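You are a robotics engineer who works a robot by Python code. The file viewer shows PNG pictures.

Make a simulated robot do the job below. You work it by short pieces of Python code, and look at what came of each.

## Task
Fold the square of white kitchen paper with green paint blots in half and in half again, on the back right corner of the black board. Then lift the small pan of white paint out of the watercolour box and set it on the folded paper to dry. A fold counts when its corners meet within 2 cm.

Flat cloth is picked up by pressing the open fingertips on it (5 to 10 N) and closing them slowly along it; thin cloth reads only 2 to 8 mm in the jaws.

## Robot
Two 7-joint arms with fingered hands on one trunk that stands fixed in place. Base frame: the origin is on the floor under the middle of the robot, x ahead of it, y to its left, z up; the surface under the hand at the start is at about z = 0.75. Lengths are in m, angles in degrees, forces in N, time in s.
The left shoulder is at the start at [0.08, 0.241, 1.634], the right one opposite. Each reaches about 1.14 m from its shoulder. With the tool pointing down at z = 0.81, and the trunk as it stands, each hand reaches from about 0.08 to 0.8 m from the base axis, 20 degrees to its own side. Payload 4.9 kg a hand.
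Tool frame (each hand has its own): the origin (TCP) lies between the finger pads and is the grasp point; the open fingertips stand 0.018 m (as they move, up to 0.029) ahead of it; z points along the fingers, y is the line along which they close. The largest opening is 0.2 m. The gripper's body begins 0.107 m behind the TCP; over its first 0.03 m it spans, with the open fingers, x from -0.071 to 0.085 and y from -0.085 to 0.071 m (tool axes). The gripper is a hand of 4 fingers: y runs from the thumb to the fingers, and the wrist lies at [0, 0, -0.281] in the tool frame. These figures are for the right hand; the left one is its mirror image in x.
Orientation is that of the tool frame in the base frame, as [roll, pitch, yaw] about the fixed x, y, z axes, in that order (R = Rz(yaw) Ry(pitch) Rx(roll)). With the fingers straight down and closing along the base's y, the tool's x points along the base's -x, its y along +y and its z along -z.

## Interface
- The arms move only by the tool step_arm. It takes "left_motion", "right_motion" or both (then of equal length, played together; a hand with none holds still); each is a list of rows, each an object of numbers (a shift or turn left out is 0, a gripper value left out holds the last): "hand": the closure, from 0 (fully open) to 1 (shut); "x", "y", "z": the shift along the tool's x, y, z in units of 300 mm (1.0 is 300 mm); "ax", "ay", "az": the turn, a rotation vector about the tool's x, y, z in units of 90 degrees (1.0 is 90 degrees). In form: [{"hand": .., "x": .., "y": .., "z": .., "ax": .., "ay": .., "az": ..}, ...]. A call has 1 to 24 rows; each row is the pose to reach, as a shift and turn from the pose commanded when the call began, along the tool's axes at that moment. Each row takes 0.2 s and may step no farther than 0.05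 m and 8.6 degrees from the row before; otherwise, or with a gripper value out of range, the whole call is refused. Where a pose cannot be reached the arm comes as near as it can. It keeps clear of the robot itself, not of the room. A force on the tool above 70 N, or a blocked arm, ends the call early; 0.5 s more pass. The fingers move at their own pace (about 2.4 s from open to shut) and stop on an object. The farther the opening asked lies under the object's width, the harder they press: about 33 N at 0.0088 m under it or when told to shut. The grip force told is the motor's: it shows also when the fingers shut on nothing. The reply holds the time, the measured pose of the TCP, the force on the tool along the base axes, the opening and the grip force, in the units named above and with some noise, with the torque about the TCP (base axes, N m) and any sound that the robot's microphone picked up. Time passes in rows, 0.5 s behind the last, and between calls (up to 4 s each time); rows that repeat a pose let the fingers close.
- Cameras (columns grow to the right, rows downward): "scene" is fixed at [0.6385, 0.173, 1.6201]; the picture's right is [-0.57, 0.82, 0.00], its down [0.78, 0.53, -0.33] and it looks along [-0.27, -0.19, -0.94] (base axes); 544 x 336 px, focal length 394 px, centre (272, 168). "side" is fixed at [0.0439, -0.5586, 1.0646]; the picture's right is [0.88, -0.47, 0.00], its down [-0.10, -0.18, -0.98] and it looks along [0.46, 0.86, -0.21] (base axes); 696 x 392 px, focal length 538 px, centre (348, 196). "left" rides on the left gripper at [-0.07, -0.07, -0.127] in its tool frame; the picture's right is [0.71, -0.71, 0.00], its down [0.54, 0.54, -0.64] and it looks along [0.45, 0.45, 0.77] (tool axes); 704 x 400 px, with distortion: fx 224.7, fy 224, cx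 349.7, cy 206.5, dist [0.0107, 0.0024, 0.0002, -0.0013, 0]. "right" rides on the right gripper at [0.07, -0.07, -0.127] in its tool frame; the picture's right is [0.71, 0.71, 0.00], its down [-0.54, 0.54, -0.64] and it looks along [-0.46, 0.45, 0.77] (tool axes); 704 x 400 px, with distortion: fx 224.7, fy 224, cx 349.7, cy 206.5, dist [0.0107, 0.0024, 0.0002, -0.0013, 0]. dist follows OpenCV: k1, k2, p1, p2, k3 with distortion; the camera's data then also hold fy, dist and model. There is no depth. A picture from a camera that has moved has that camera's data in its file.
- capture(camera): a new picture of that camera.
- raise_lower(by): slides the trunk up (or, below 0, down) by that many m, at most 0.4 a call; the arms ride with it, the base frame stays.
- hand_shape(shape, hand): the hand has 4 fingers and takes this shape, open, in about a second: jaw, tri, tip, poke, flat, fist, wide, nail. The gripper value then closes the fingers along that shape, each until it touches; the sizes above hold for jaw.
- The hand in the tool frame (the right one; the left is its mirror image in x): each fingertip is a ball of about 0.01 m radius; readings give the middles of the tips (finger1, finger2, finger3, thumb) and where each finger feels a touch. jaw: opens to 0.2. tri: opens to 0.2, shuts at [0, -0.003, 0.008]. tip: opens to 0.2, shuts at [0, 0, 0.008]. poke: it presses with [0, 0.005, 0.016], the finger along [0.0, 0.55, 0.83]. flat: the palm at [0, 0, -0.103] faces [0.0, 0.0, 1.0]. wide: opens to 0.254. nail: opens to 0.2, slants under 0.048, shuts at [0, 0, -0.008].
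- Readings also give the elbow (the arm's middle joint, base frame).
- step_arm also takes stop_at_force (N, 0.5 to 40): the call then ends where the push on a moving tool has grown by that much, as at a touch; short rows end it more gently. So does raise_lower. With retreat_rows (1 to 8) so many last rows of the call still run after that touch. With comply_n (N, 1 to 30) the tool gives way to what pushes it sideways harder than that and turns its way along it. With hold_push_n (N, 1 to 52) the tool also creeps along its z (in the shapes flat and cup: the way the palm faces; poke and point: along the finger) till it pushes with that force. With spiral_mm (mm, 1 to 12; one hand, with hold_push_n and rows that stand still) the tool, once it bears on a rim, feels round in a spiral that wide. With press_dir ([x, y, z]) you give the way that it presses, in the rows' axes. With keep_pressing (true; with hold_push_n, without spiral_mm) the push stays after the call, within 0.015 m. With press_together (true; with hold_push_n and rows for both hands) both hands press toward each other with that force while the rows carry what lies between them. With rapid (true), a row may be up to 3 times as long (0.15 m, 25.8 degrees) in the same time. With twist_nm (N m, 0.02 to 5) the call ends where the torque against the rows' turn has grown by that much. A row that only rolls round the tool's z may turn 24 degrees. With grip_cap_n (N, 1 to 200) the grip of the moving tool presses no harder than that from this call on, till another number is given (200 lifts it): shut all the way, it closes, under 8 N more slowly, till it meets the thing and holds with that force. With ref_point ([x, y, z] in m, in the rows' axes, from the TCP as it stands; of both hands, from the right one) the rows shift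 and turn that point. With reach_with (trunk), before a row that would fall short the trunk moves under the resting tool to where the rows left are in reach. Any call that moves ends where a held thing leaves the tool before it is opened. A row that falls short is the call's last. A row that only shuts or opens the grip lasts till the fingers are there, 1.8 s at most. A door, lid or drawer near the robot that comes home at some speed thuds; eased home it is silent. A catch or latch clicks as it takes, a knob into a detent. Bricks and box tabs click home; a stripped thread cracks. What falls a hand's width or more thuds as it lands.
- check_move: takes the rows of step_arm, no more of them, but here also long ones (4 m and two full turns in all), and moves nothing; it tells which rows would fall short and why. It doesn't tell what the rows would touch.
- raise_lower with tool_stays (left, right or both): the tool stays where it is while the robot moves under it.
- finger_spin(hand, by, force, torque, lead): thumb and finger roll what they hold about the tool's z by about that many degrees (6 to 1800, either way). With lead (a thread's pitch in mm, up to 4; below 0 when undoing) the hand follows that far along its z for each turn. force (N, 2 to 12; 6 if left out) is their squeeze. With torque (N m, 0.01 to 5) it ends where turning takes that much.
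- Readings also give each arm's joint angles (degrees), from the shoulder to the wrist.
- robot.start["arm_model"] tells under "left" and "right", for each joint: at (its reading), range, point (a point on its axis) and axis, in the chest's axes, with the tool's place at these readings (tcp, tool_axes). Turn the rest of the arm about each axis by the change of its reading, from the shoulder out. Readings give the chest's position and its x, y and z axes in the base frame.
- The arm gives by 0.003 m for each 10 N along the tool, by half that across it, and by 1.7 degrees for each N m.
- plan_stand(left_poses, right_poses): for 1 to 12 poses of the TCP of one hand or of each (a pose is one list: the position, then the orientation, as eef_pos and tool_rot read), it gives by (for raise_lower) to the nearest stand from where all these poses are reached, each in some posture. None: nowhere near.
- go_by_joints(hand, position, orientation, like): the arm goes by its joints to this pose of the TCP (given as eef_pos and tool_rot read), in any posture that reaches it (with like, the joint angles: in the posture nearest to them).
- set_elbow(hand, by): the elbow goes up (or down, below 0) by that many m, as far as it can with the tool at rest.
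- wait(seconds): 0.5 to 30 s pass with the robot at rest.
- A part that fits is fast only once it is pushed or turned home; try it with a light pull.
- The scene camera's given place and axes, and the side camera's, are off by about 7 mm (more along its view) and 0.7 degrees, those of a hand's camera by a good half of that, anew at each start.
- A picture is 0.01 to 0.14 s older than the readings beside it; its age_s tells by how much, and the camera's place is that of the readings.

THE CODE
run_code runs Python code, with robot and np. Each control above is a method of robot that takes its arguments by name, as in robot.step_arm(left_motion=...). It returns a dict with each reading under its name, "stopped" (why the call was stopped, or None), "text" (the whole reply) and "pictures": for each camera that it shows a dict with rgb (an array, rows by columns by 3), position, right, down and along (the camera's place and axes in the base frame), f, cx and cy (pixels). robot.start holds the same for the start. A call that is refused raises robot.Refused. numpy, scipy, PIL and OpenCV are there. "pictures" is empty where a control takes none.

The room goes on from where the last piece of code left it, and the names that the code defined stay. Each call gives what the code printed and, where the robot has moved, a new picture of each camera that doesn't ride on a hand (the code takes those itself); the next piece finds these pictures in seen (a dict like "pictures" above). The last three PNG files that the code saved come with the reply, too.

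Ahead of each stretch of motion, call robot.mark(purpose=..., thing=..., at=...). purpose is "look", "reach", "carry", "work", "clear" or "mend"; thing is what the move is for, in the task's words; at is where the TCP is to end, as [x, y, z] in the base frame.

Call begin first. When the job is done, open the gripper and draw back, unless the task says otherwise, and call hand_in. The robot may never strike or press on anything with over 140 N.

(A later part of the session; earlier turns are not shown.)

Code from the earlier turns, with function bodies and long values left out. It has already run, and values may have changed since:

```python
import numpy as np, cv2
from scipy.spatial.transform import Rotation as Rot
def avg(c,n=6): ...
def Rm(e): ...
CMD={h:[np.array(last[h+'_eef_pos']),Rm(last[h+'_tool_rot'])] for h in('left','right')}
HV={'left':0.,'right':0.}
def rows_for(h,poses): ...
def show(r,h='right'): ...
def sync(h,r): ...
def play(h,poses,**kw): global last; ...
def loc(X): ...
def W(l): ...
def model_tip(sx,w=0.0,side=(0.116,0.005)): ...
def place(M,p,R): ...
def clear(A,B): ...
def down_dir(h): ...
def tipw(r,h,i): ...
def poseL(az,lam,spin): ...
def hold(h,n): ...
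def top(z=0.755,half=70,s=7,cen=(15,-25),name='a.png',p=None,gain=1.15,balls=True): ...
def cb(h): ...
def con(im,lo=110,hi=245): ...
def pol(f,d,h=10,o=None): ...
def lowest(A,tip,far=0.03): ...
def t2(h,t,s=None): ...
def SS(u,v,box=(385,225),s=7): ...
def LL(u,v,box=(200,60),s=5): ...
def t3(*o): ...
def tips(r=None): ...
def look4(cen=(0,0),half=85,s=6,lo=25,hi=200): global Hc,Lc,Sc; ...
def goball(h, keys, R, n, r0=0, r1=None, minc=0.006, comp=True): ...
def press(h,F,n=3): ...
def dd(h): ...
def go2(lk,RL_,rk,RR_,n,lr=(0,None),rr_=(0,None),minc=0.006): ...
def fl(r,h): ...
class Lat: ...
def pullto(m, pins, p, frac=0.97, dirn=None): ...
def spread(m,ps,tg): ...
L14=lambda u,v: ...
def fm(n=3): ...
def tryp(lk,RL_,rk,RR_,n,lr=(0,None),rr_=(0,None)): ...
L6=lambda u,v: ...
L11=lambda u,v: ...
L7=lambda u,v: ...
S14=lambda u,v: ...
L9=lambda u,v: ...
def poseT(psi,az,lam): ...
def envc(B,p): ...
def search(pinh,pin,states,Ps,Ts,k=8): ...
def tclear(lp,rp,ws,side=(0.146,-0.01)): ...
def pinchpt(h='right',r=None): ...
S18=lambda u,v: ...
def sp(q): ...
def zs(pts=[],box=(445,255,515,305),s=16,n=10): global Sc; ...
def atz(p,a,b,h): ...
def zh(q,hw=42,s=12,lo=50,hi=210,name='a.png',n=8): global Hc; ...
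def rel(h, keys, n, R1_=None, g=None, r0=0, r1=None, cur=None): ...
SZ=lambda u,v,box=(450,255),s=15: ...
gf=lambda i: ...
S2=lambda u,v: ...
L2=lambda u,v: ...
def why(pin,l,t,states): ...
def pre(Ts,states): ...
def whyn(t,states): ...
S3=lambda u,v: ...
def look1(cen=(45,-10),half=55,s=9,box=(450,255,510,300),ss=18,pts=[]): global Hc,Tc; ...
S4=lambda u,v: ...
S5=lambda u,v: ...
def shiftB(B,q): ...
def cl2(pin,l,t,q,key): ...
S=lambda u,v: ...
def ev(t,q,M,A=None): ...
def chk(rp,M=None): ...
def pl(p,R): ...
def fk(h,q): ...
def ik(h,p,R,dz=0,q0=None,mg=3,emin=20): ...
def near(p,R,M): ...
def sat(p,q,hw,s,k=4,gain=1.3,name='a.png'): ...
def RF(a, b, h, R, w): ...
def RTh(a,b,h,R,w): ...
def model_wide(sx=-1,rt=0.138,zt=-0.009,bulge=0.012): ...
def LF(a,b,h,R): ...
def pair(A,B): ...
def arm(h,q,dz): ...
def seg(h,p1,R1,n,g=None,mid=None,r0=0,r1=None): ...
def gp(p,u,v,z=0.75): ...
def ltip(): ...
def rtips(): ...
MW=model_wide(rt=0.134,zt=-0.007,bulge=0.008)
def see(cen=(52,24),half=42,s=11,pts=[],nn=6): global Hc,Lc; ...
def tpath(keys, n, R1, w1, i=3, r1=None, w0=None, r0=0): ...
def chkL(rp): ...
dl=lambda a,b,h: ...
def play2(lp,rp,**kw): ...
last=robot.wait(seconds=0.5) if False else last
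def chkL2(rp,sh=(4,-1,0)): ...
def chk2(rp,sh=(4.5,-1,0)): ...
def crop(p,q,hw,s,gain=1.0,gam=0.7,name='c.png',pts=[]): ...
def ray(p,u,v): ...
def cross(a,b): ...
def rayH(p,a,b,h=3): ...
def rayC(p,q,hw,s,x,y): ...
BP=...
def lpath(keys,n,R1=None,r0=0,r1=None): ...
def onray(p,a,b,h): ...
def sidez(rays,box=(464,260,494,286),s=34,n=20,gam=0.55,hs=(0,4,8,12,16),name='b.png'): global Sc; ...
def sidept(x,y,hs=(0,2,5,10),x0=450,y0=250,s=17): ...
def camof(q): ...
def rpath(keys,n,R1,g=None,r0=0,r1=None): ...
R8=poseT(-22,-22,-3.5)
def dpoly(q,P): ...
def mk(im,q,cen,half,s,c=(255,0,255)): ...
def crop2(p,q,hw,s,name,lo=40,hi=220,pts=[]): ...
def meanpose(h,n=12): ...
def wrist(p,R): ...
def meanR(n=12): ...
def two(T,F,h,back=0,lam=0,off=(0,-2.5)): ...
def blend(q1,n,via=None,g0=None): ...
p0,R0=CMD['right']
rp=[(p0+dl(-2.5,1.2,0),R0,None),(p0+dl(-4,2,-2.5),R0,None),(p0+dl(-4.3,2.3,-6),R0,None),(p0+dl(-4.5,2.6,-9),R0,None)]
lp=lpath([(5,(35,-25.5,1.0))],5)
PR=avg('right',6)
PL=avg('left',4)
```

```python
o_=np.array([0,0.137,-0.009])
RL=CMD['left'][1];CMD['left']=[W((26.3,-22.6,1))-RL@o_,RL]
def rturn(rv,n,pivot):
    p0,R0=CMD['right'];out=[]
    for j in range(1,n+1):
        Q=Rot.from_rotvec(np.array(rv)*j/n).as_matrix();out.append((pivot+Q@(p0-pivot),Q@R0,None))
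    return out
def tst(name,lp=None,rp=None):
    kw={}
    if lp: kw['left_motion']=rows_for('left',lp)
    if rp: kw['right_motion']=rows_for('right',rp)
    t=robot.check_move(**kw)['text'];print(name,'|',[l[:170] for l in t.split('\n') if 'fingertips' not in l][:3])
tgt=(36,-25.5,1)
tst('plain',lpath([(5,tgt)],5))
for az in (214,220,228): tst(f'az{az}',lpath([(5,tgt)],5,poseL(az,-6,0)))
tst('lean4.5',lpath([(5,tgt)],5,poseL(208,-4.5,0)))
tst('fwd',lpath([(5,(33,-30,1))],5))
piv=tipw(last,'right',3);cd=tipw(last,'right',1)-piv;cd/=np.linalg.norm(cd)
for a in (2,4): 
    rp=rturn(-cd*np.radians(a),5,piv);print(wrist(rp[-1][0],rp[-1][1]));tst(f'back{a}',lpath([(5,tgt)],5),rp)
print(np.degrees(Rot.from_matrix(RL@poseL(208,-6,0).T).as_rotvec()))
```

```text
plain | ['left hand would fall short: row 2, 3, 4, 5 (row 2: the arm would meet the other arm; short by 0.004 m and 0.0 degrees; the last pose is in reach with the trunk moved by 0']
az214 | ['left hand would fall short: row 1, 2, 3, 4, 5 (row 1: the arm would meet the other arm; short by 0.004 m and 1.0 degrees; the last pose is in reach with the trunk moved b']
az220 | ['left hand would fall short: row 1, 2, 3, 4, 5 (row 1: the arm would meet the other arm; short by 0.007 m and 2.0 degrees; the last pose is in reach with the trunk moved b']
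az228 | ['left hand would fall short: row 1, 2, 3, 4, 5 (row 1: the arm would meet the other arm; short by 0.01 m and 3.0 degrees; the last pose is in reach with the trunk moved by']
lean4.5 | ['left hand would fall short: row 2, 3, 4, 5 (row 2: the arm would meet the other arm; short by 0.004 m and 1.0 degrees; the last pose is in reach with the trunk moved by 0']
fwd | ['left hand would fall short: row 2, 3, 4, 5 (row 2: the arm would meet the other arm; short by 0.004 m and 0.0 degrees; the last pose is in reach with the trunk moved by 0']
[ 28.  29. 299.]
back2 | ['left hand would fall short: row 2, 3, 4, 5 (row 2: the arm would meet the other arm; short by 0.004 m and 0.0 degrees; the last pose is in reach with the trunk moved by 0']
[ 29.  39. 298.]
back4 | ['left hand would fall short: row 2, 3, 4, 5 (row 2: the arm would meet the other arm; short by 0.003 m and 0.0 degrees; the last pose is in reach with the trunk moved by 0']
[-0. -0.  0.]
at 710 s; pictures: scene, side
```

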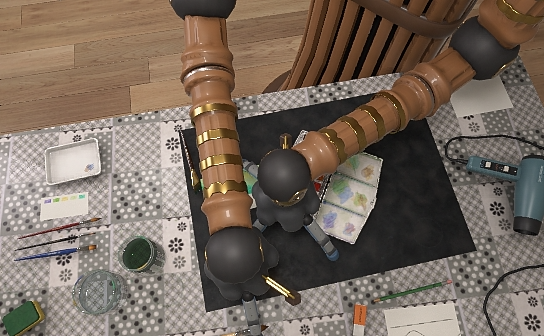

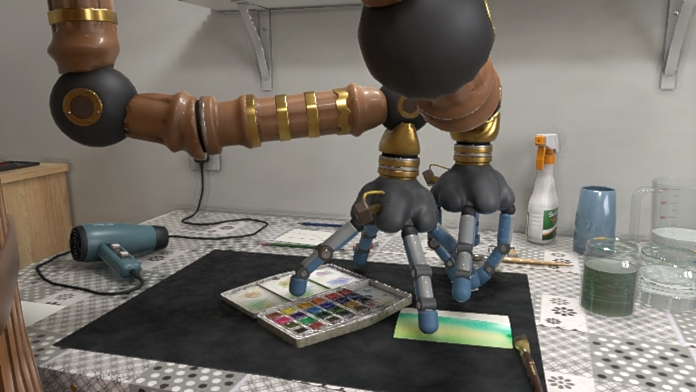

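```python
for az,lam in ((200,-6),(192,-6),(186,-6),(192,-5),(200,-4.5)):
    lp=lpath([(5,tgt)],5,poseL(az,lam,0));print(wrist(lp[-1][0],lp[-1][1]));tst(f'az{az} {lam}',lp)
print(loc(np.array(last['right_elbow'])),loc(np.array(last['left_elbow'])))
```

```text
[-65. -62. 286.]
az200 -6 | ['left hand would fall short: row 2, 3, 4, 5 (row 2: the arm would meet the other arm; short by 0.005 m and 3.0 degrees; the last pose is in reach with the trunk moved by 0']
[-69. -48. 286.]
az192 -6 | ['every row is in reach']
[-71. -37. 286.]
az186 -6 | ['every row is in reach']
[-74. -49. 284.]
az192 -5 | ['every row is in reach']
[-72. -65. 283.]
az200 -4.5 | ['every row is in reach']
[ -28.6777 -389.4666  358.9   ] [-470.465  -203.6665  292.4   ]
at 710 s; pictures: scene, side
```

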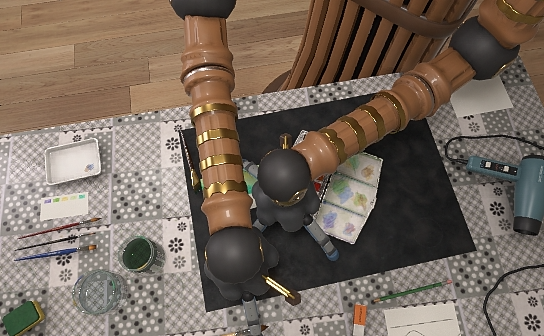

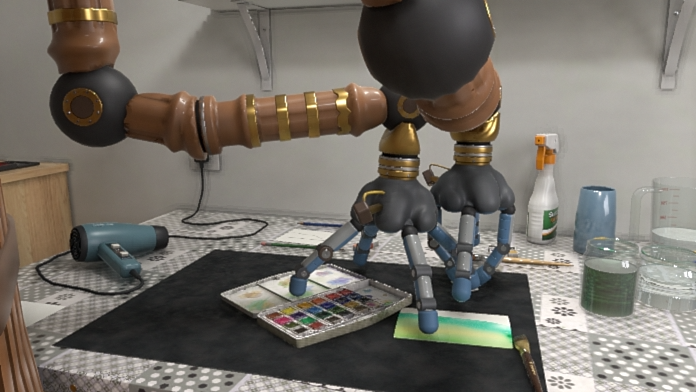

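```python
RW4=poseL(192,-5,0)
lp=lpath([(6,tgt)],6,RW4)
Bm=place(model_tip(1,0.008,(0.146,-0.012)),np.array(last['right_eef_pos']),Rm(last['right_tool_rot']))
print([round(clear(place(MW,q[0]+dl(3,0,6),q[1]),Bm)*1000) for q in lp],[[round(dpoly(loc(q[0]+q[1]@np.array(t)),BP)) for t in last['left_fingertips']] for q in lp[-1:]],[loc(lp[-1][0]+lp[-1][1]@np.array(t)).round(0) for t in last['left_fingertips']])
play('left',lp)
print([l for l in last['text'].split('\n') if 'reach' in l])
print(rtips(),ltip(),last['left_ft_force'],last['right_ft_force'],last['right_torque'])
PR=avg('right',6);top(cen=(28,12),half=45,s=10,p=PR,name='a.png',gain=1.5)
PL=avg('left',4);crop(PL,(30,-10,5),70,7,name='c.png')
```

```text
[11, 11, 10, 7, 5, 3] [[47, 115, 94, -50]] [array([ -69., -189.,   13.]), array([ 37., -25.,   1.]), array([-126.,   80.,   13.]), array([-230.,  -83.,   28.])]
t 711.8 stopped None | pos [0.4707, 0.1172, 0.7619] rot [-177.1, 0.2, 63.9] F [-2.4, 4.5, 10.3] w 0.2532 gf 0.0
[]
(array([13.1, 10.8, 10.3]), array([41. ,  9.4, 10.6])) [ 34.7 -21.7  11.3] [-2.4, 4.5, 10.3] [-1.1, -4.3, 15.7] [-0.08, -0.04, -0.04]
at 712 s; pictures: scene, side, a.png, c.png
```

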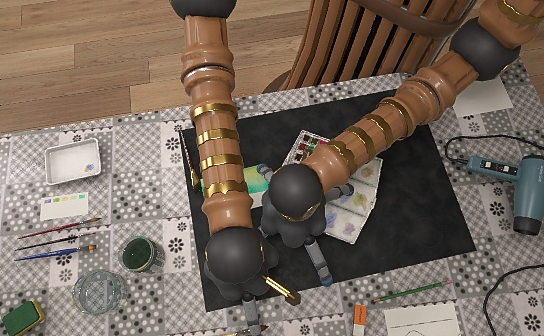

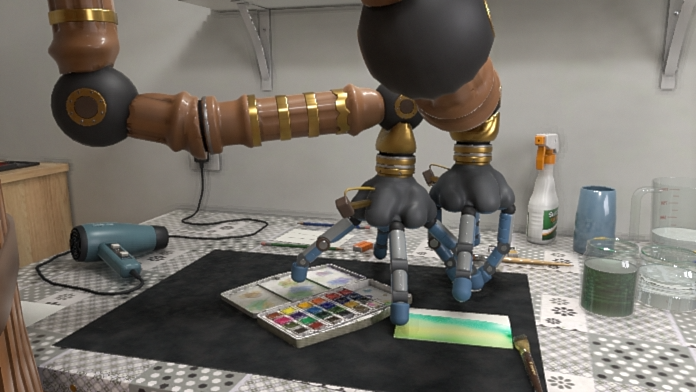

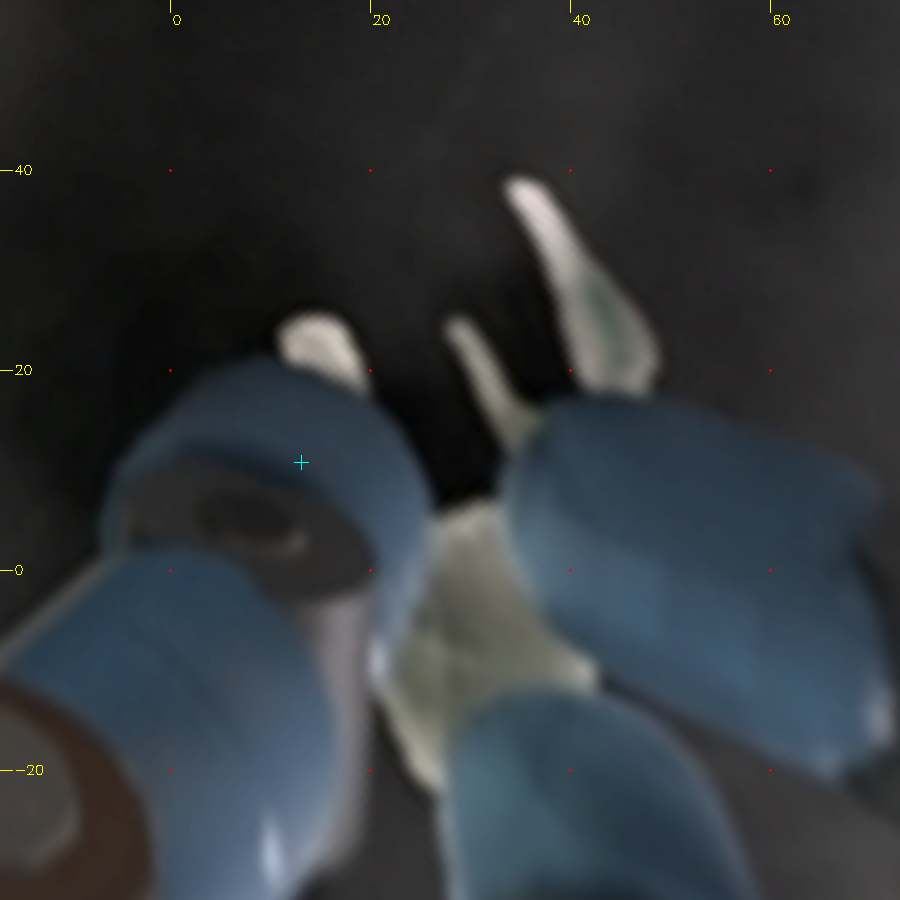

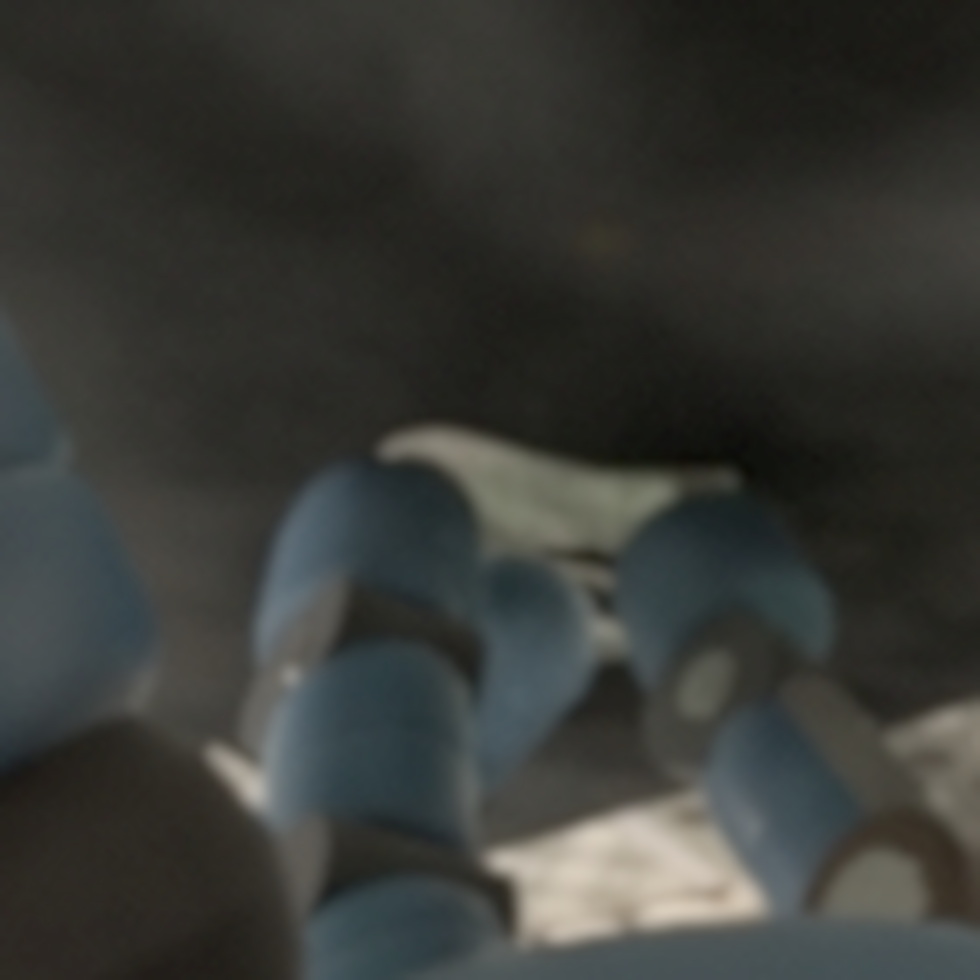

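```python
print([loc(tipw(last,'left',i)).round(0) for i in range(4)])
RW5=poseL(193,-6.5,0)
lp=lpath([(2,(32,-27,-1)),(7,(28.5,-36,-2))],7,RW5,r1=4)
tst('pull',lp)
print([loc(lp[-1][0]+lp[-1][1]@np.array(t)).round(0) for t in last['left_fingertips']])
print([round(clear(place(MW,q[0]+dl(3,0,6),q[1]),Bm)*1000) for q in lp])
```

```text
[array([ -66., -187.,   19.]), array([ 35., -22.,  11.]), array([-129.,   81.,   19.]), array([-230.,  -84.,   29.])]
pull | ['every row is in reach']
[array([ -74., -201.,   13.]), array([ 27., -37.,  -3.]), array([-135.,   67.,   14.]), array([-236.,  -98.,   32.])]
[4, 4, 5, 5, 7, 8, 10]
at 712 s; pictures: scene, side
```

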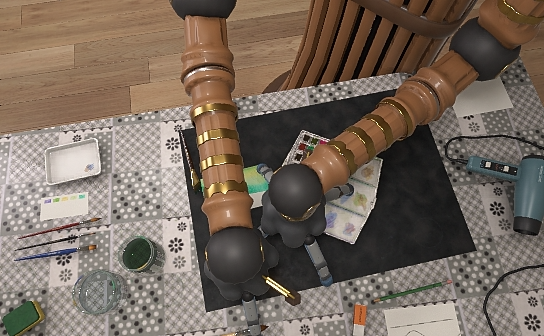

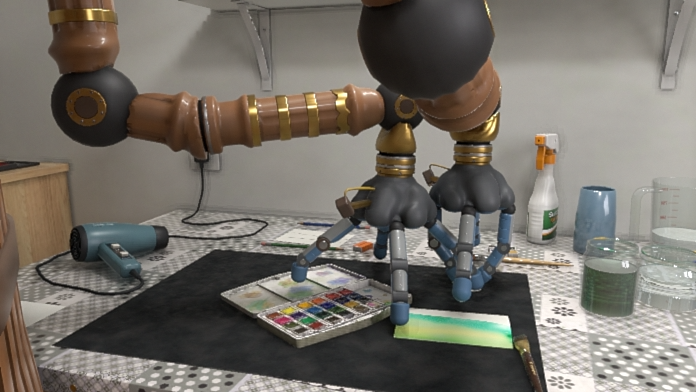

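```python
play('left',lp)
print([l for l in last['text'].split('\n') if 'reach' in l])
print(rtips(),ltip(),last['left_ft_force'],last['right_ft_force'],last['right_torque'])
print([loc(tipw(last,'left',i)).round(0) for i in range(4)])
PR=avg('right',6);top(cen=(28,5),half=45,s=10,p=PR,name='a.png',gain=1.5)
PL=avg('left',4);crop(PL,(30,-15,5),70,7,name='c.png')
zs(box=(440,262,510,312))
```

```text
t 713.8 stopped None | pos [0.4603, 0.112, 0.7618] rot [-175.9, -0.3, 65.1] F [5.6, 2.7, 10.9] w 0.2533 gf 0.1
[]
(array([12.7, 10.2, 10.5]), array([40.6,  8.8, 10.8])) [ 31.7 -29.    9. ] [5.6, 2.7, 10.9] [-2.3, -4.2, 16.5] [-0.09, 0.05, -0.02]
[array([ -68., -197.,   18.]), array([ 32., -29.,   9.]), array([-136.,   70.,   20.]), array([-234.,  -97.,   32.])]
at 714 s; pictures: scene, side, a.png, c.png, b.png
```

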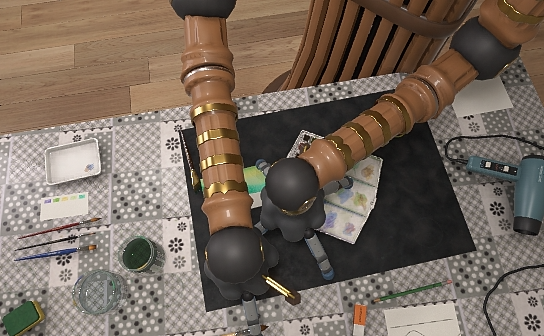

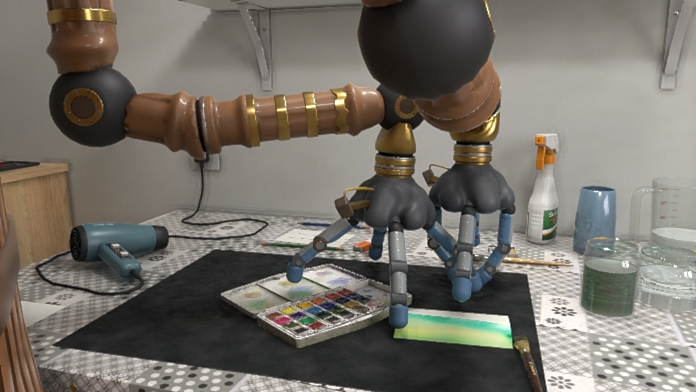

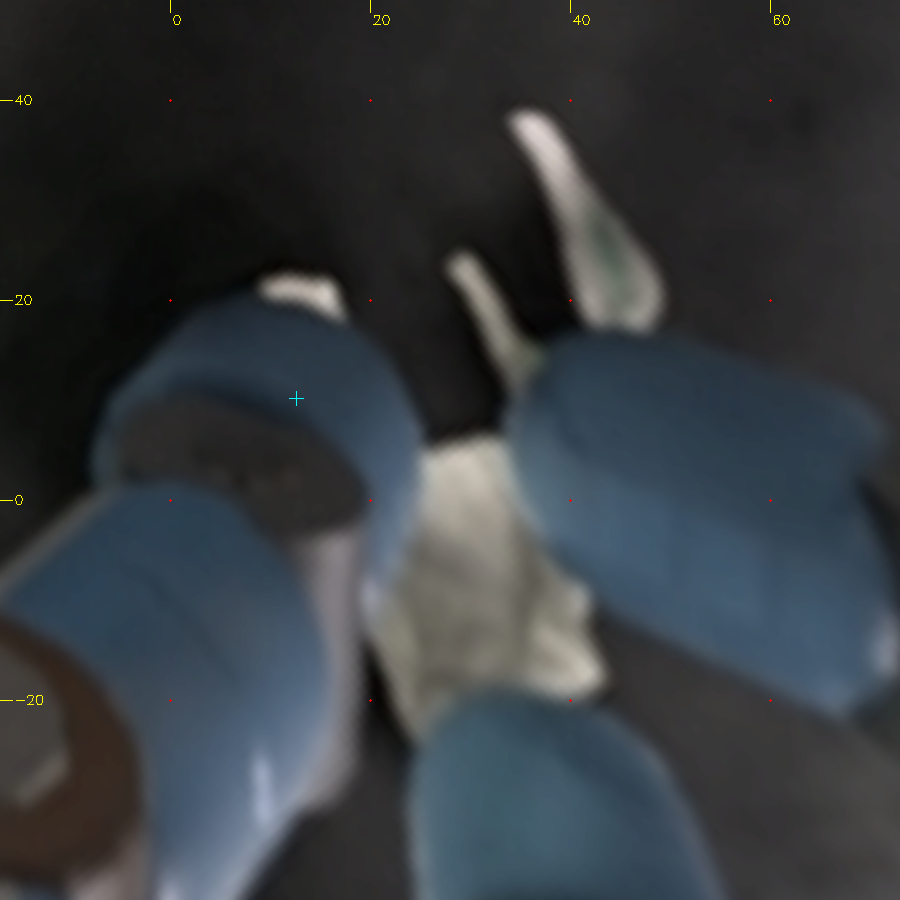

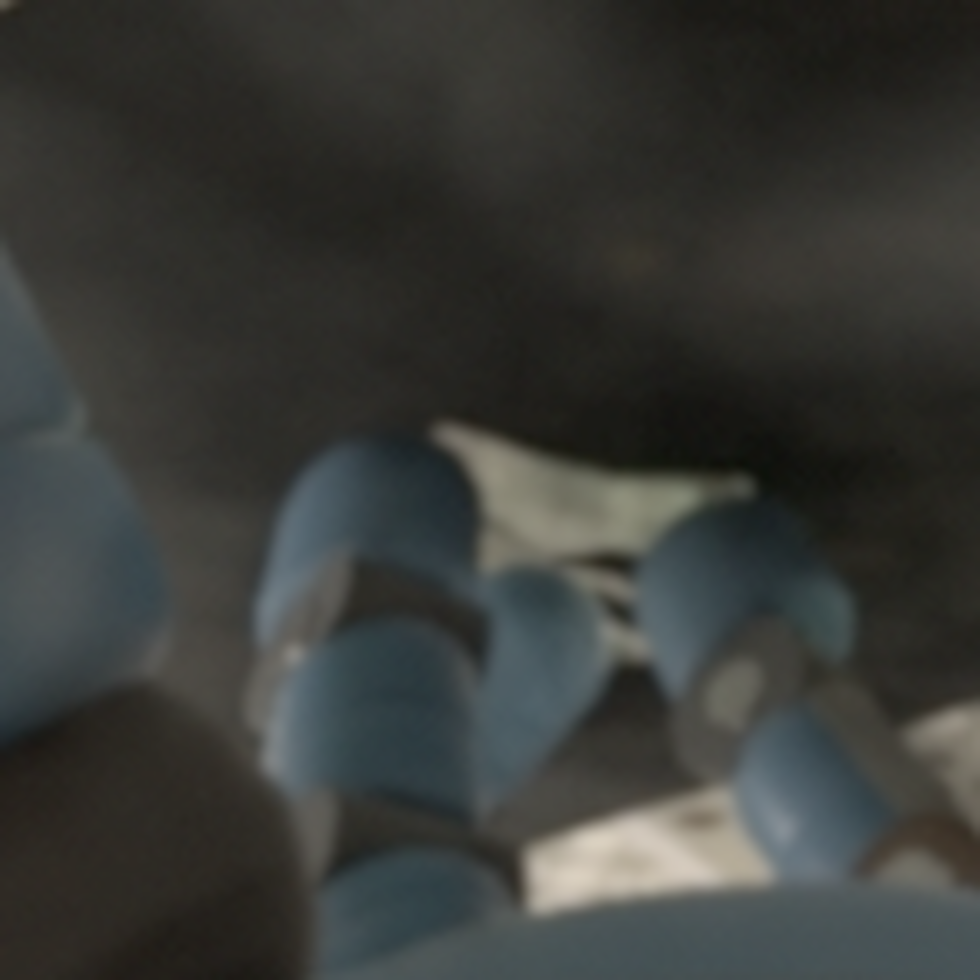

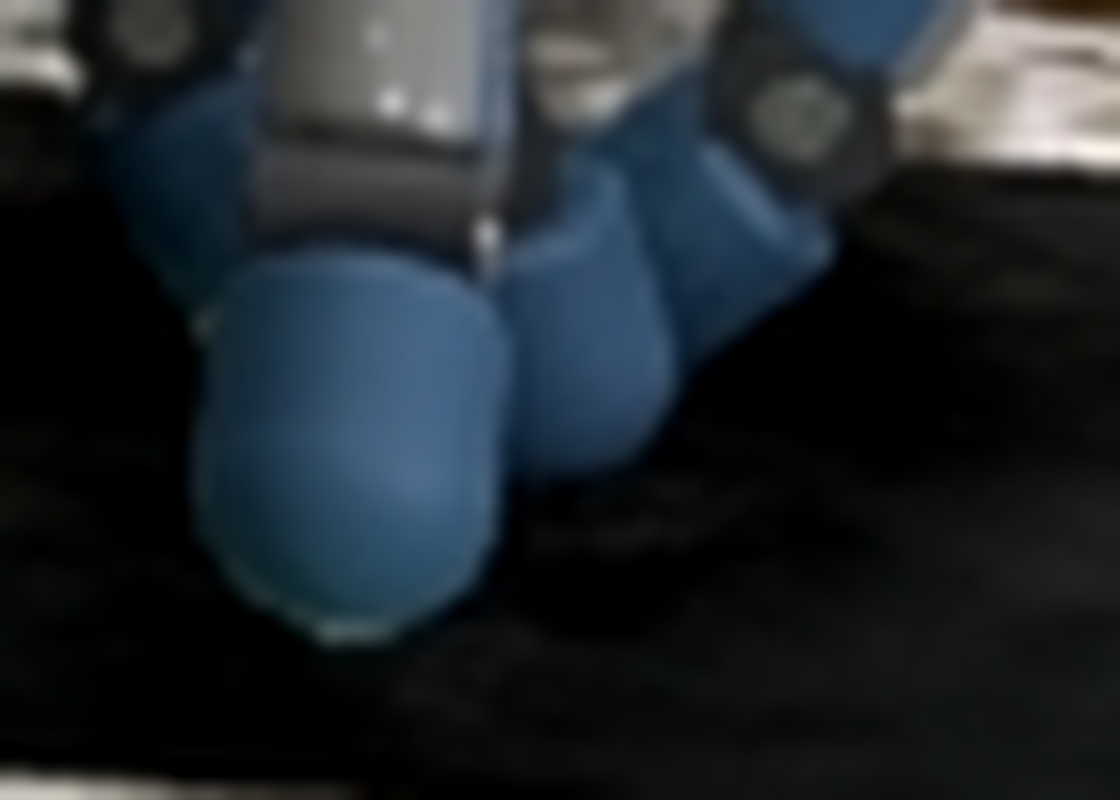

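```python
lp=lpath([(2,(30,-32,5)),(4,(27,-34,18)),(6,(18,-40,28))],6,RW5)
tst('lift',lp)
robot.mark(purpose='mend',thing='kitchen paper',at=[float(x) for x in lp[-1][0]])
play('left',lp)
print(rtips(),ltip(),last['left_ft_force'],last['right_ft_force'],last['right_torque'])
PR=avg('right',6);top(cen=(28,5),half=45,s=10,p=PR,name='a.png',gain=1.5)
PL=avg('left',6);top(cen=(28,5),half=45,s=10,p=PL,name='c.png',gain=1.3)
zs(box=(440,262,510,312))
```

```text
lift | ['every row is in reach']
t 715.6 stopped None | pos [0.446, 0.1139, 0.7862] rot [-172.7, 0.1, 63.8] F [-0.6, -0.4, 0.4] w 0.2533 gf 0.0
(array([ 9.2, 11.4, 11.1]), array([38.8,  9.7, 12.4])) [ 19.9 -39.7  25.7] [-0.6, -0.4, 0.4] [-1.6, -1.4, 16.4] [-0.07, 0.05, -0.05]
at 716 s; pictures: scene, side, a.png, c.png, b.png
```

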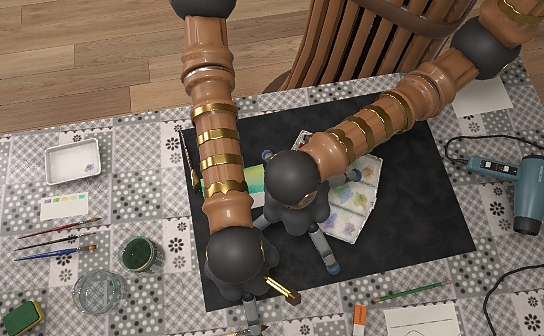

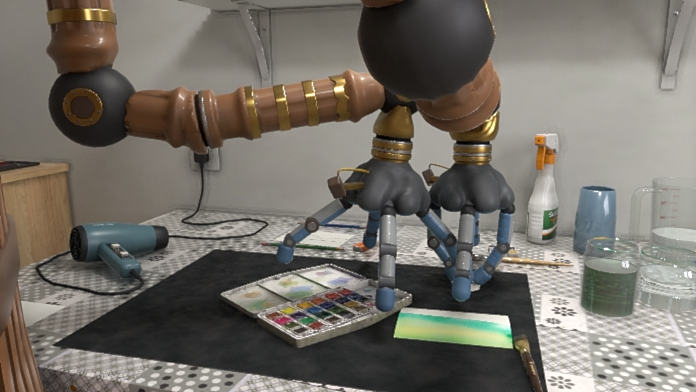

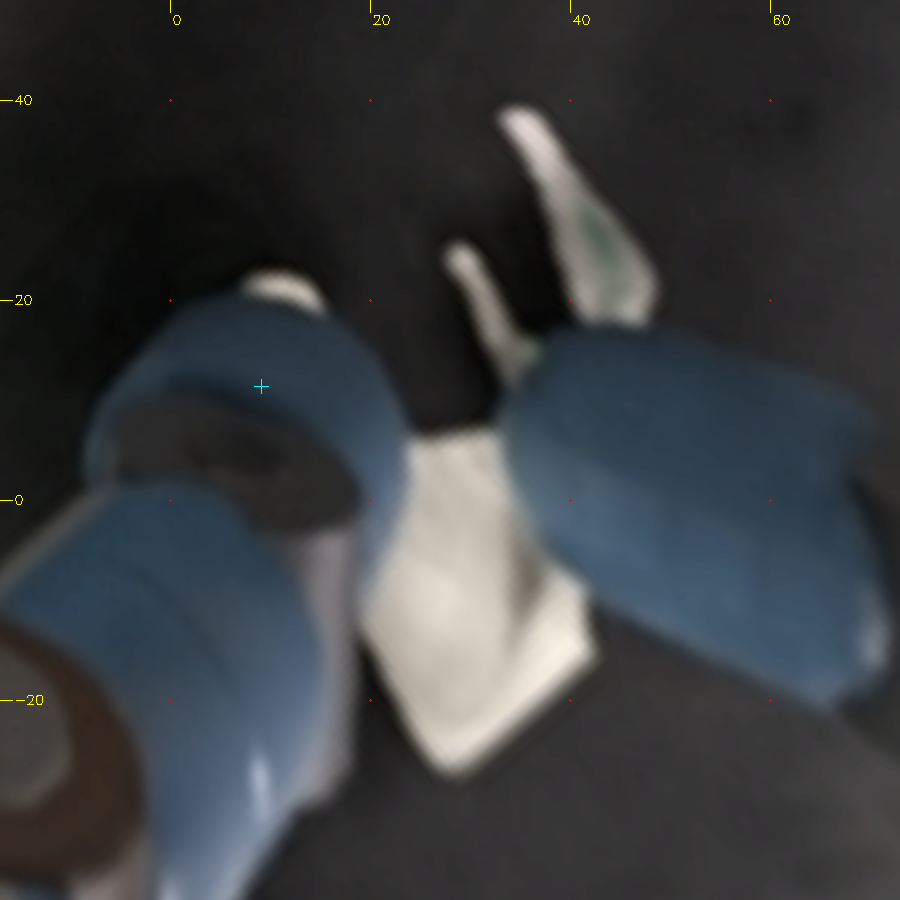

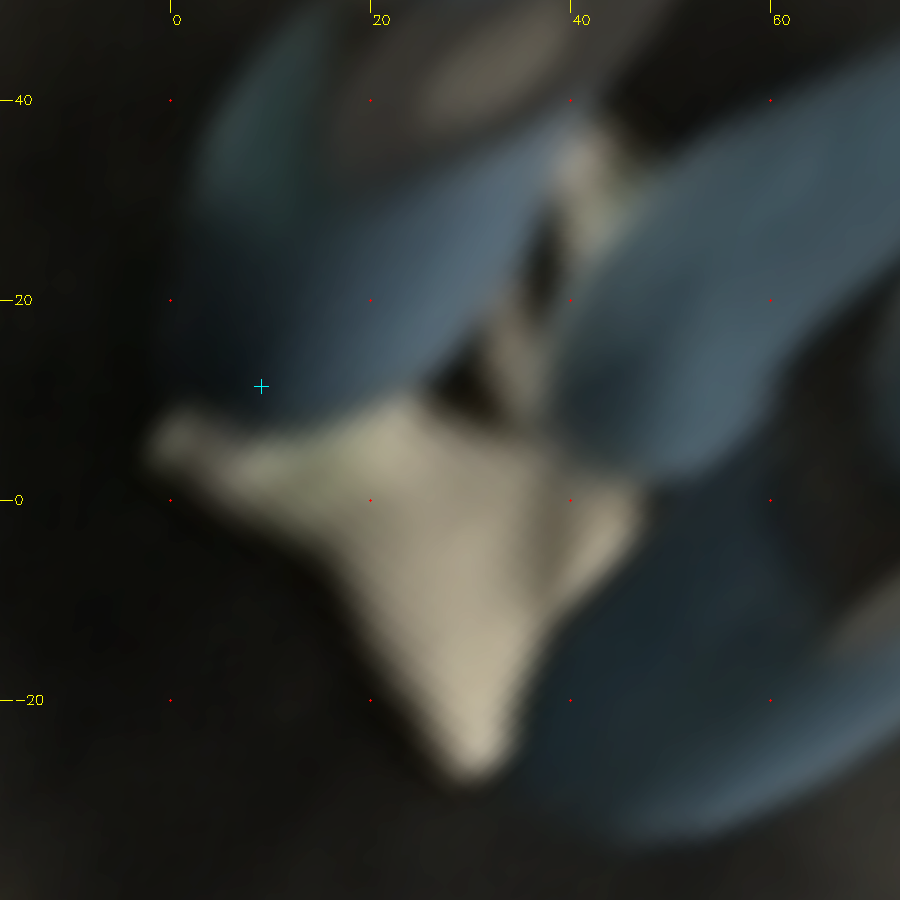

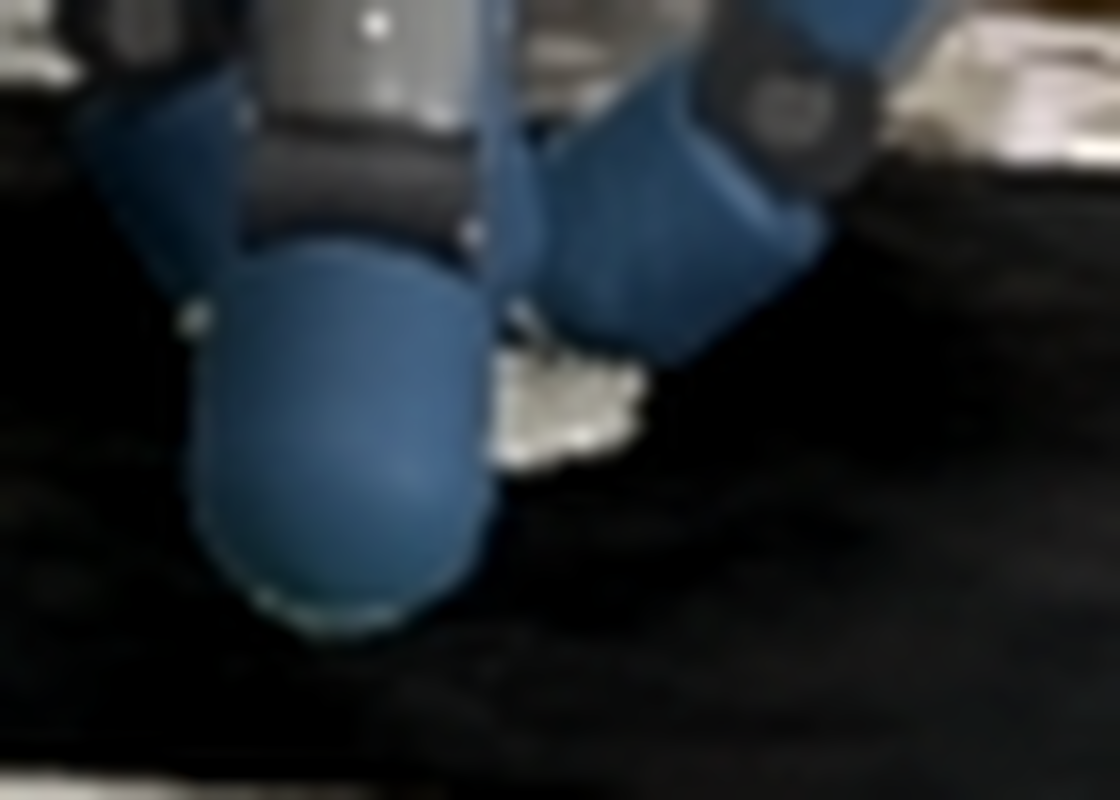

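```python
def play2(lp,rp,**kw):
    global last
    r=robot.step_arm(left_motion=rows_for('left',lp),right_motion=rows_for('right',rp),**kw);last=r
    bad=[l for l in r['text'].split('\n') if 'out of reach' in l]
    for h,ps in (('left',lp),('right',rp)):
        if r['stopped'] or bad: sync(h,r)
        else: CMD[h]=[np.array(ps[-1][0],float),ps[-1][1]]
        for q in ps:
            if q[2] is not None: HV[h]=q[2]
        show(r,h)
    if bad: print(bad)
    return r
c=loc(tipw(last,'right',3))
rp=tpath([(3,(c[0]+0.5,c[1],31)),(5,(c[0]+16,c[1]-2,40)),(9,(62,-4,42))],9,R8,0.04,r0=3,r1=9,w0=0.009)
RW6=poseL(220,-6,0)
lp=lpath([(3,(17,-38,28)),(6,(12,-26,31)),(9,(14,-14,30))],9,RW6,r0=3,r1=9)
print([round(clear(place(MW,a[0]+dl(3,0,0),a[1]),place(model_tip(1,0.2*(1-b[2]),(0.146,-0.012)),b[0],b[1]))*1000) for a,b in zip(lp,rp)],chk2(rp)[-1])
tst('both',lp,rp)
print([loc(lp[-1][0]+lp[-1][1]@np.array(t)).round(0) for t in last['left_fingertips']])
```

```text
[17, 20, 20, 22, 19, 16, 15, 15, 17] (30, 29)
both | ['every row is in reach']
[array([  -2., -208.,   44.]), array([ 15., -14.,  30.]), array([-179.,    3.,   44.]), array([-194., -189.,   62.])]
at 716 s; pictures: scene, side
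```

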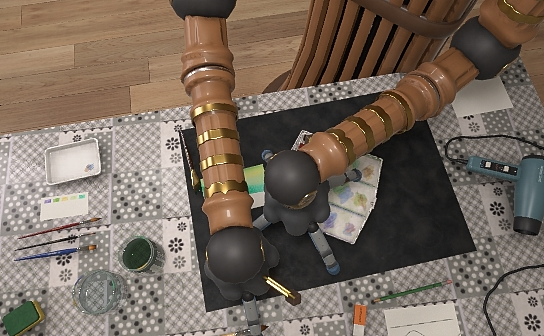

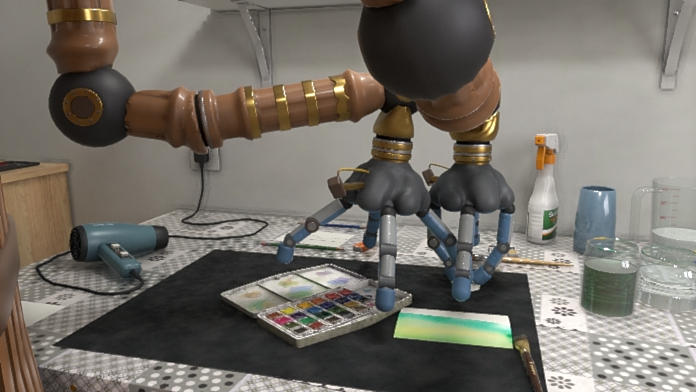

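```python
RW6=poseL(215,-10,0)
lp=lpath([(3,(17,-38,28)),(6,(10,-30,31)),(9,(10,-20,30))],9,RW6,r0=3,r1=9)
print([round(clear(place(MW,a[0]+dl(3,0,0),a[1]),place(model_tip(1,0.2*(1-b[2]),(0.146,-0.012)),b[0],b[1]))*1000) for a,b in zip(lp,rp)],chk2(rp)[-1])
t=robot.check_move(left_motion=rows_for('left',lp),right_motion=rows_for('right',rp))['text'];print(t[:100])
if 'every row' in t:
    robot.mark(purpose='work',thing='kitchen paper',at=[float(x) for x in rp[-1][0]])
    play2(lp,rp)
    print(rtips(),ltip())
    PR=avg('right',8);top(cen=(25,8),half=45,s=10,p=PR,name='a.png',gain=1.2)
    PL=avg('left',6);top(cen=(25,8),half=45,s=10,p=PL,name='c.png',gain=1.3)
    zs(box=(440,262,510,312))
    print(loc(np.array(PR['position'])),loc(np.array(PL['position'])))
```

```text
[17, 20, 20, 23, 21, 20, 19, 20, 22] (30, 29)
every row is in reach
left fingertips at the last pose, as now bent (base frame): [[0.429, -0.052, 0
t 718.1 stopped None | pos [0.438, 0.0849, 0.7968] rot [-169.2, 0.0, 85.5] F [0.5, 0.0, 0.1] w 0.2533 gf 0.0
t 718.1 stopped None | pos [0.6384, 0.026, 0.7971] rot [176.6, 0.1, 28.9] F [0.4, -0.2, 0.4] w 0.0397 gf 0.0
(array([63.9, -6.4, 34.9]), array([117.7, -27.8,  38.6])) [ 10.4 -20.1  27.9]
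[ 44.3423  75.1091 167.5   ] [ -99.3741 -180.564   181.4   ]
at 718 s; pictures: scene, side, a.png, c.png, b.png
```

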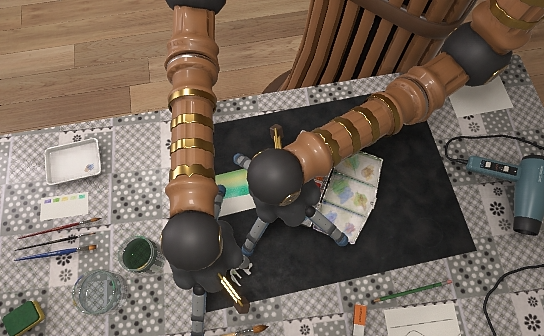

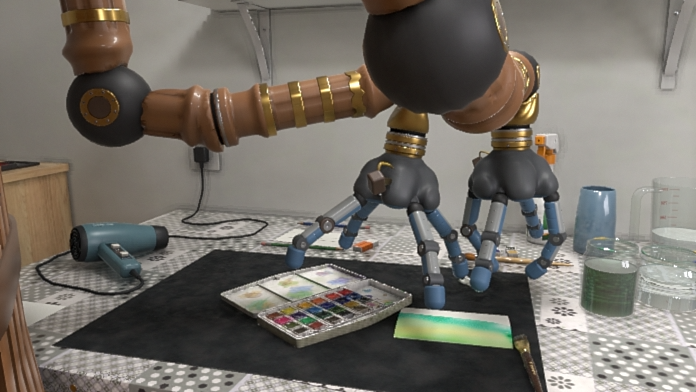

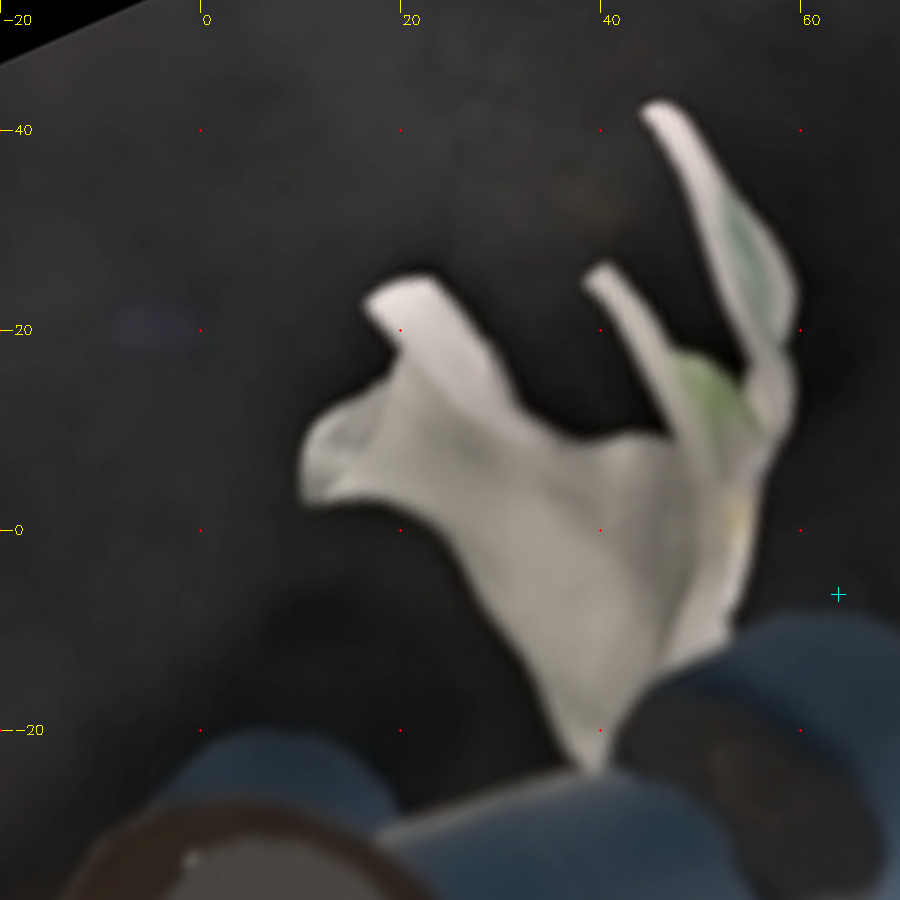

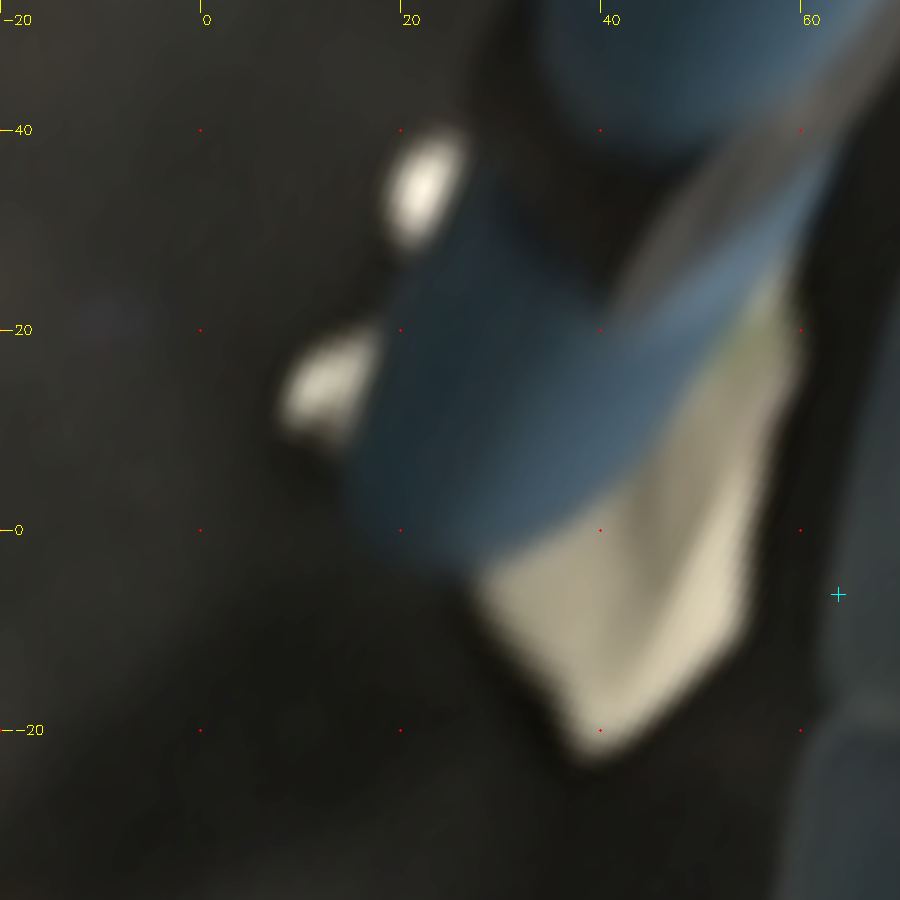

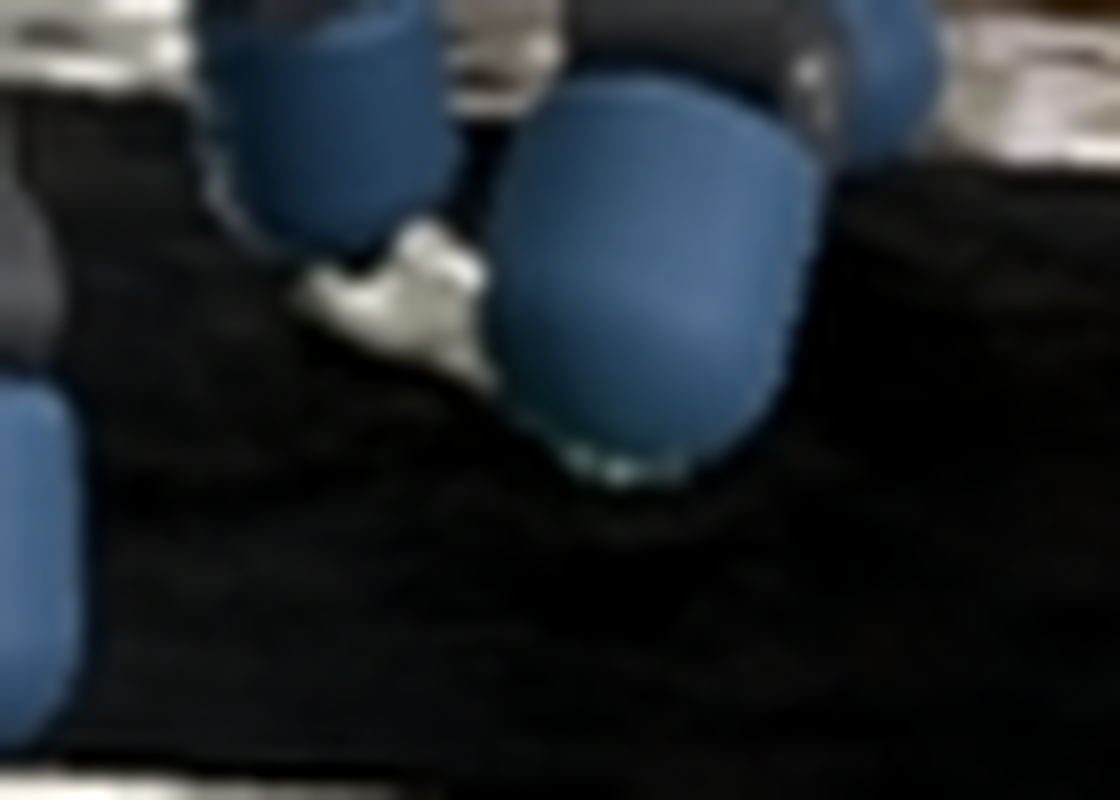

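```python
sync('right',last)
rp=tpath([(2,(57,3,29)),(4,(53.5,7.3,20))],4,R8,0.06)
RW6=poseL(220,-10,0)
lp=lpath([(2,(20,-14,27)),(4,(30,-9.5,20))],4,RW6)
print([round(clear(place(MW,a[0]+dl(3,0,0),a[1]),place(model_tip(1,0.2*(1-b[2]),(0.146,-0.012)),b[0],b[1]))*1000) for a,b in zip(lp,rp)],chk2(rp))
t=robot.check_move(left_motion=rows_for('left',lp),right_motion=rows_for('right',rp))['text'];print(t[:200])
if 'every row' in t:
    robot.mark(purpose='work',thing='kitchen paper',at=[float(x) for x in rp[-1][0]])
    play2(lp,rp)
    print(rtips(),ltip())
    PR=avg('right',8);top(cen=(35,8),half=45,s=10,p=PR,name='a.png',gain=1.2)
    PL=avg('left',6);top(cen=(35,8),half=45,s=10,p=PL,name='c.png',gain=1.3)
    zs(box=(445,262,515,312))
    print(loc(np.array(PR['position'])),loc(np.array(PL['position'])))
```

```text
[13, 9, 5, 2] [(19, 31), (20, 30), (20, 29), (20, 27)]
every row is in reach
left fingertips at the last pose, as now bent (base frame): [[0.463, -0.069, 0.795], [0.597, 0.07, 0.77], [0.46, 0.205, 0.796], [0.327, 0.067, 0.823]]
right fingertips at the las
t 719.3 stopped None | pos [0.4595, 0.0682, 0.7863] rot [-169.3, -0.3, 90.7] F [0.0, -0.5, 0.6] w 0.2533 gf 0.1
t 719.3 stopped None | pos [0.6429, 0.0344, 0.7846] rot [176.7, 0.0, 28.3] F [0.4, 0.6, 0.5] w 0.0596 gf 0.1
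(array([52.2,  6.7, 22.3]), array([123.8, -22.7,  27. ])) [30.1 -9.4 17.6]
[ 45.4609  86.3673 154.7   ] [ -63.8005 -180.1193  171.6   ]
at 719 s; pictures: scene, side, a.png, c.png, b.png
```

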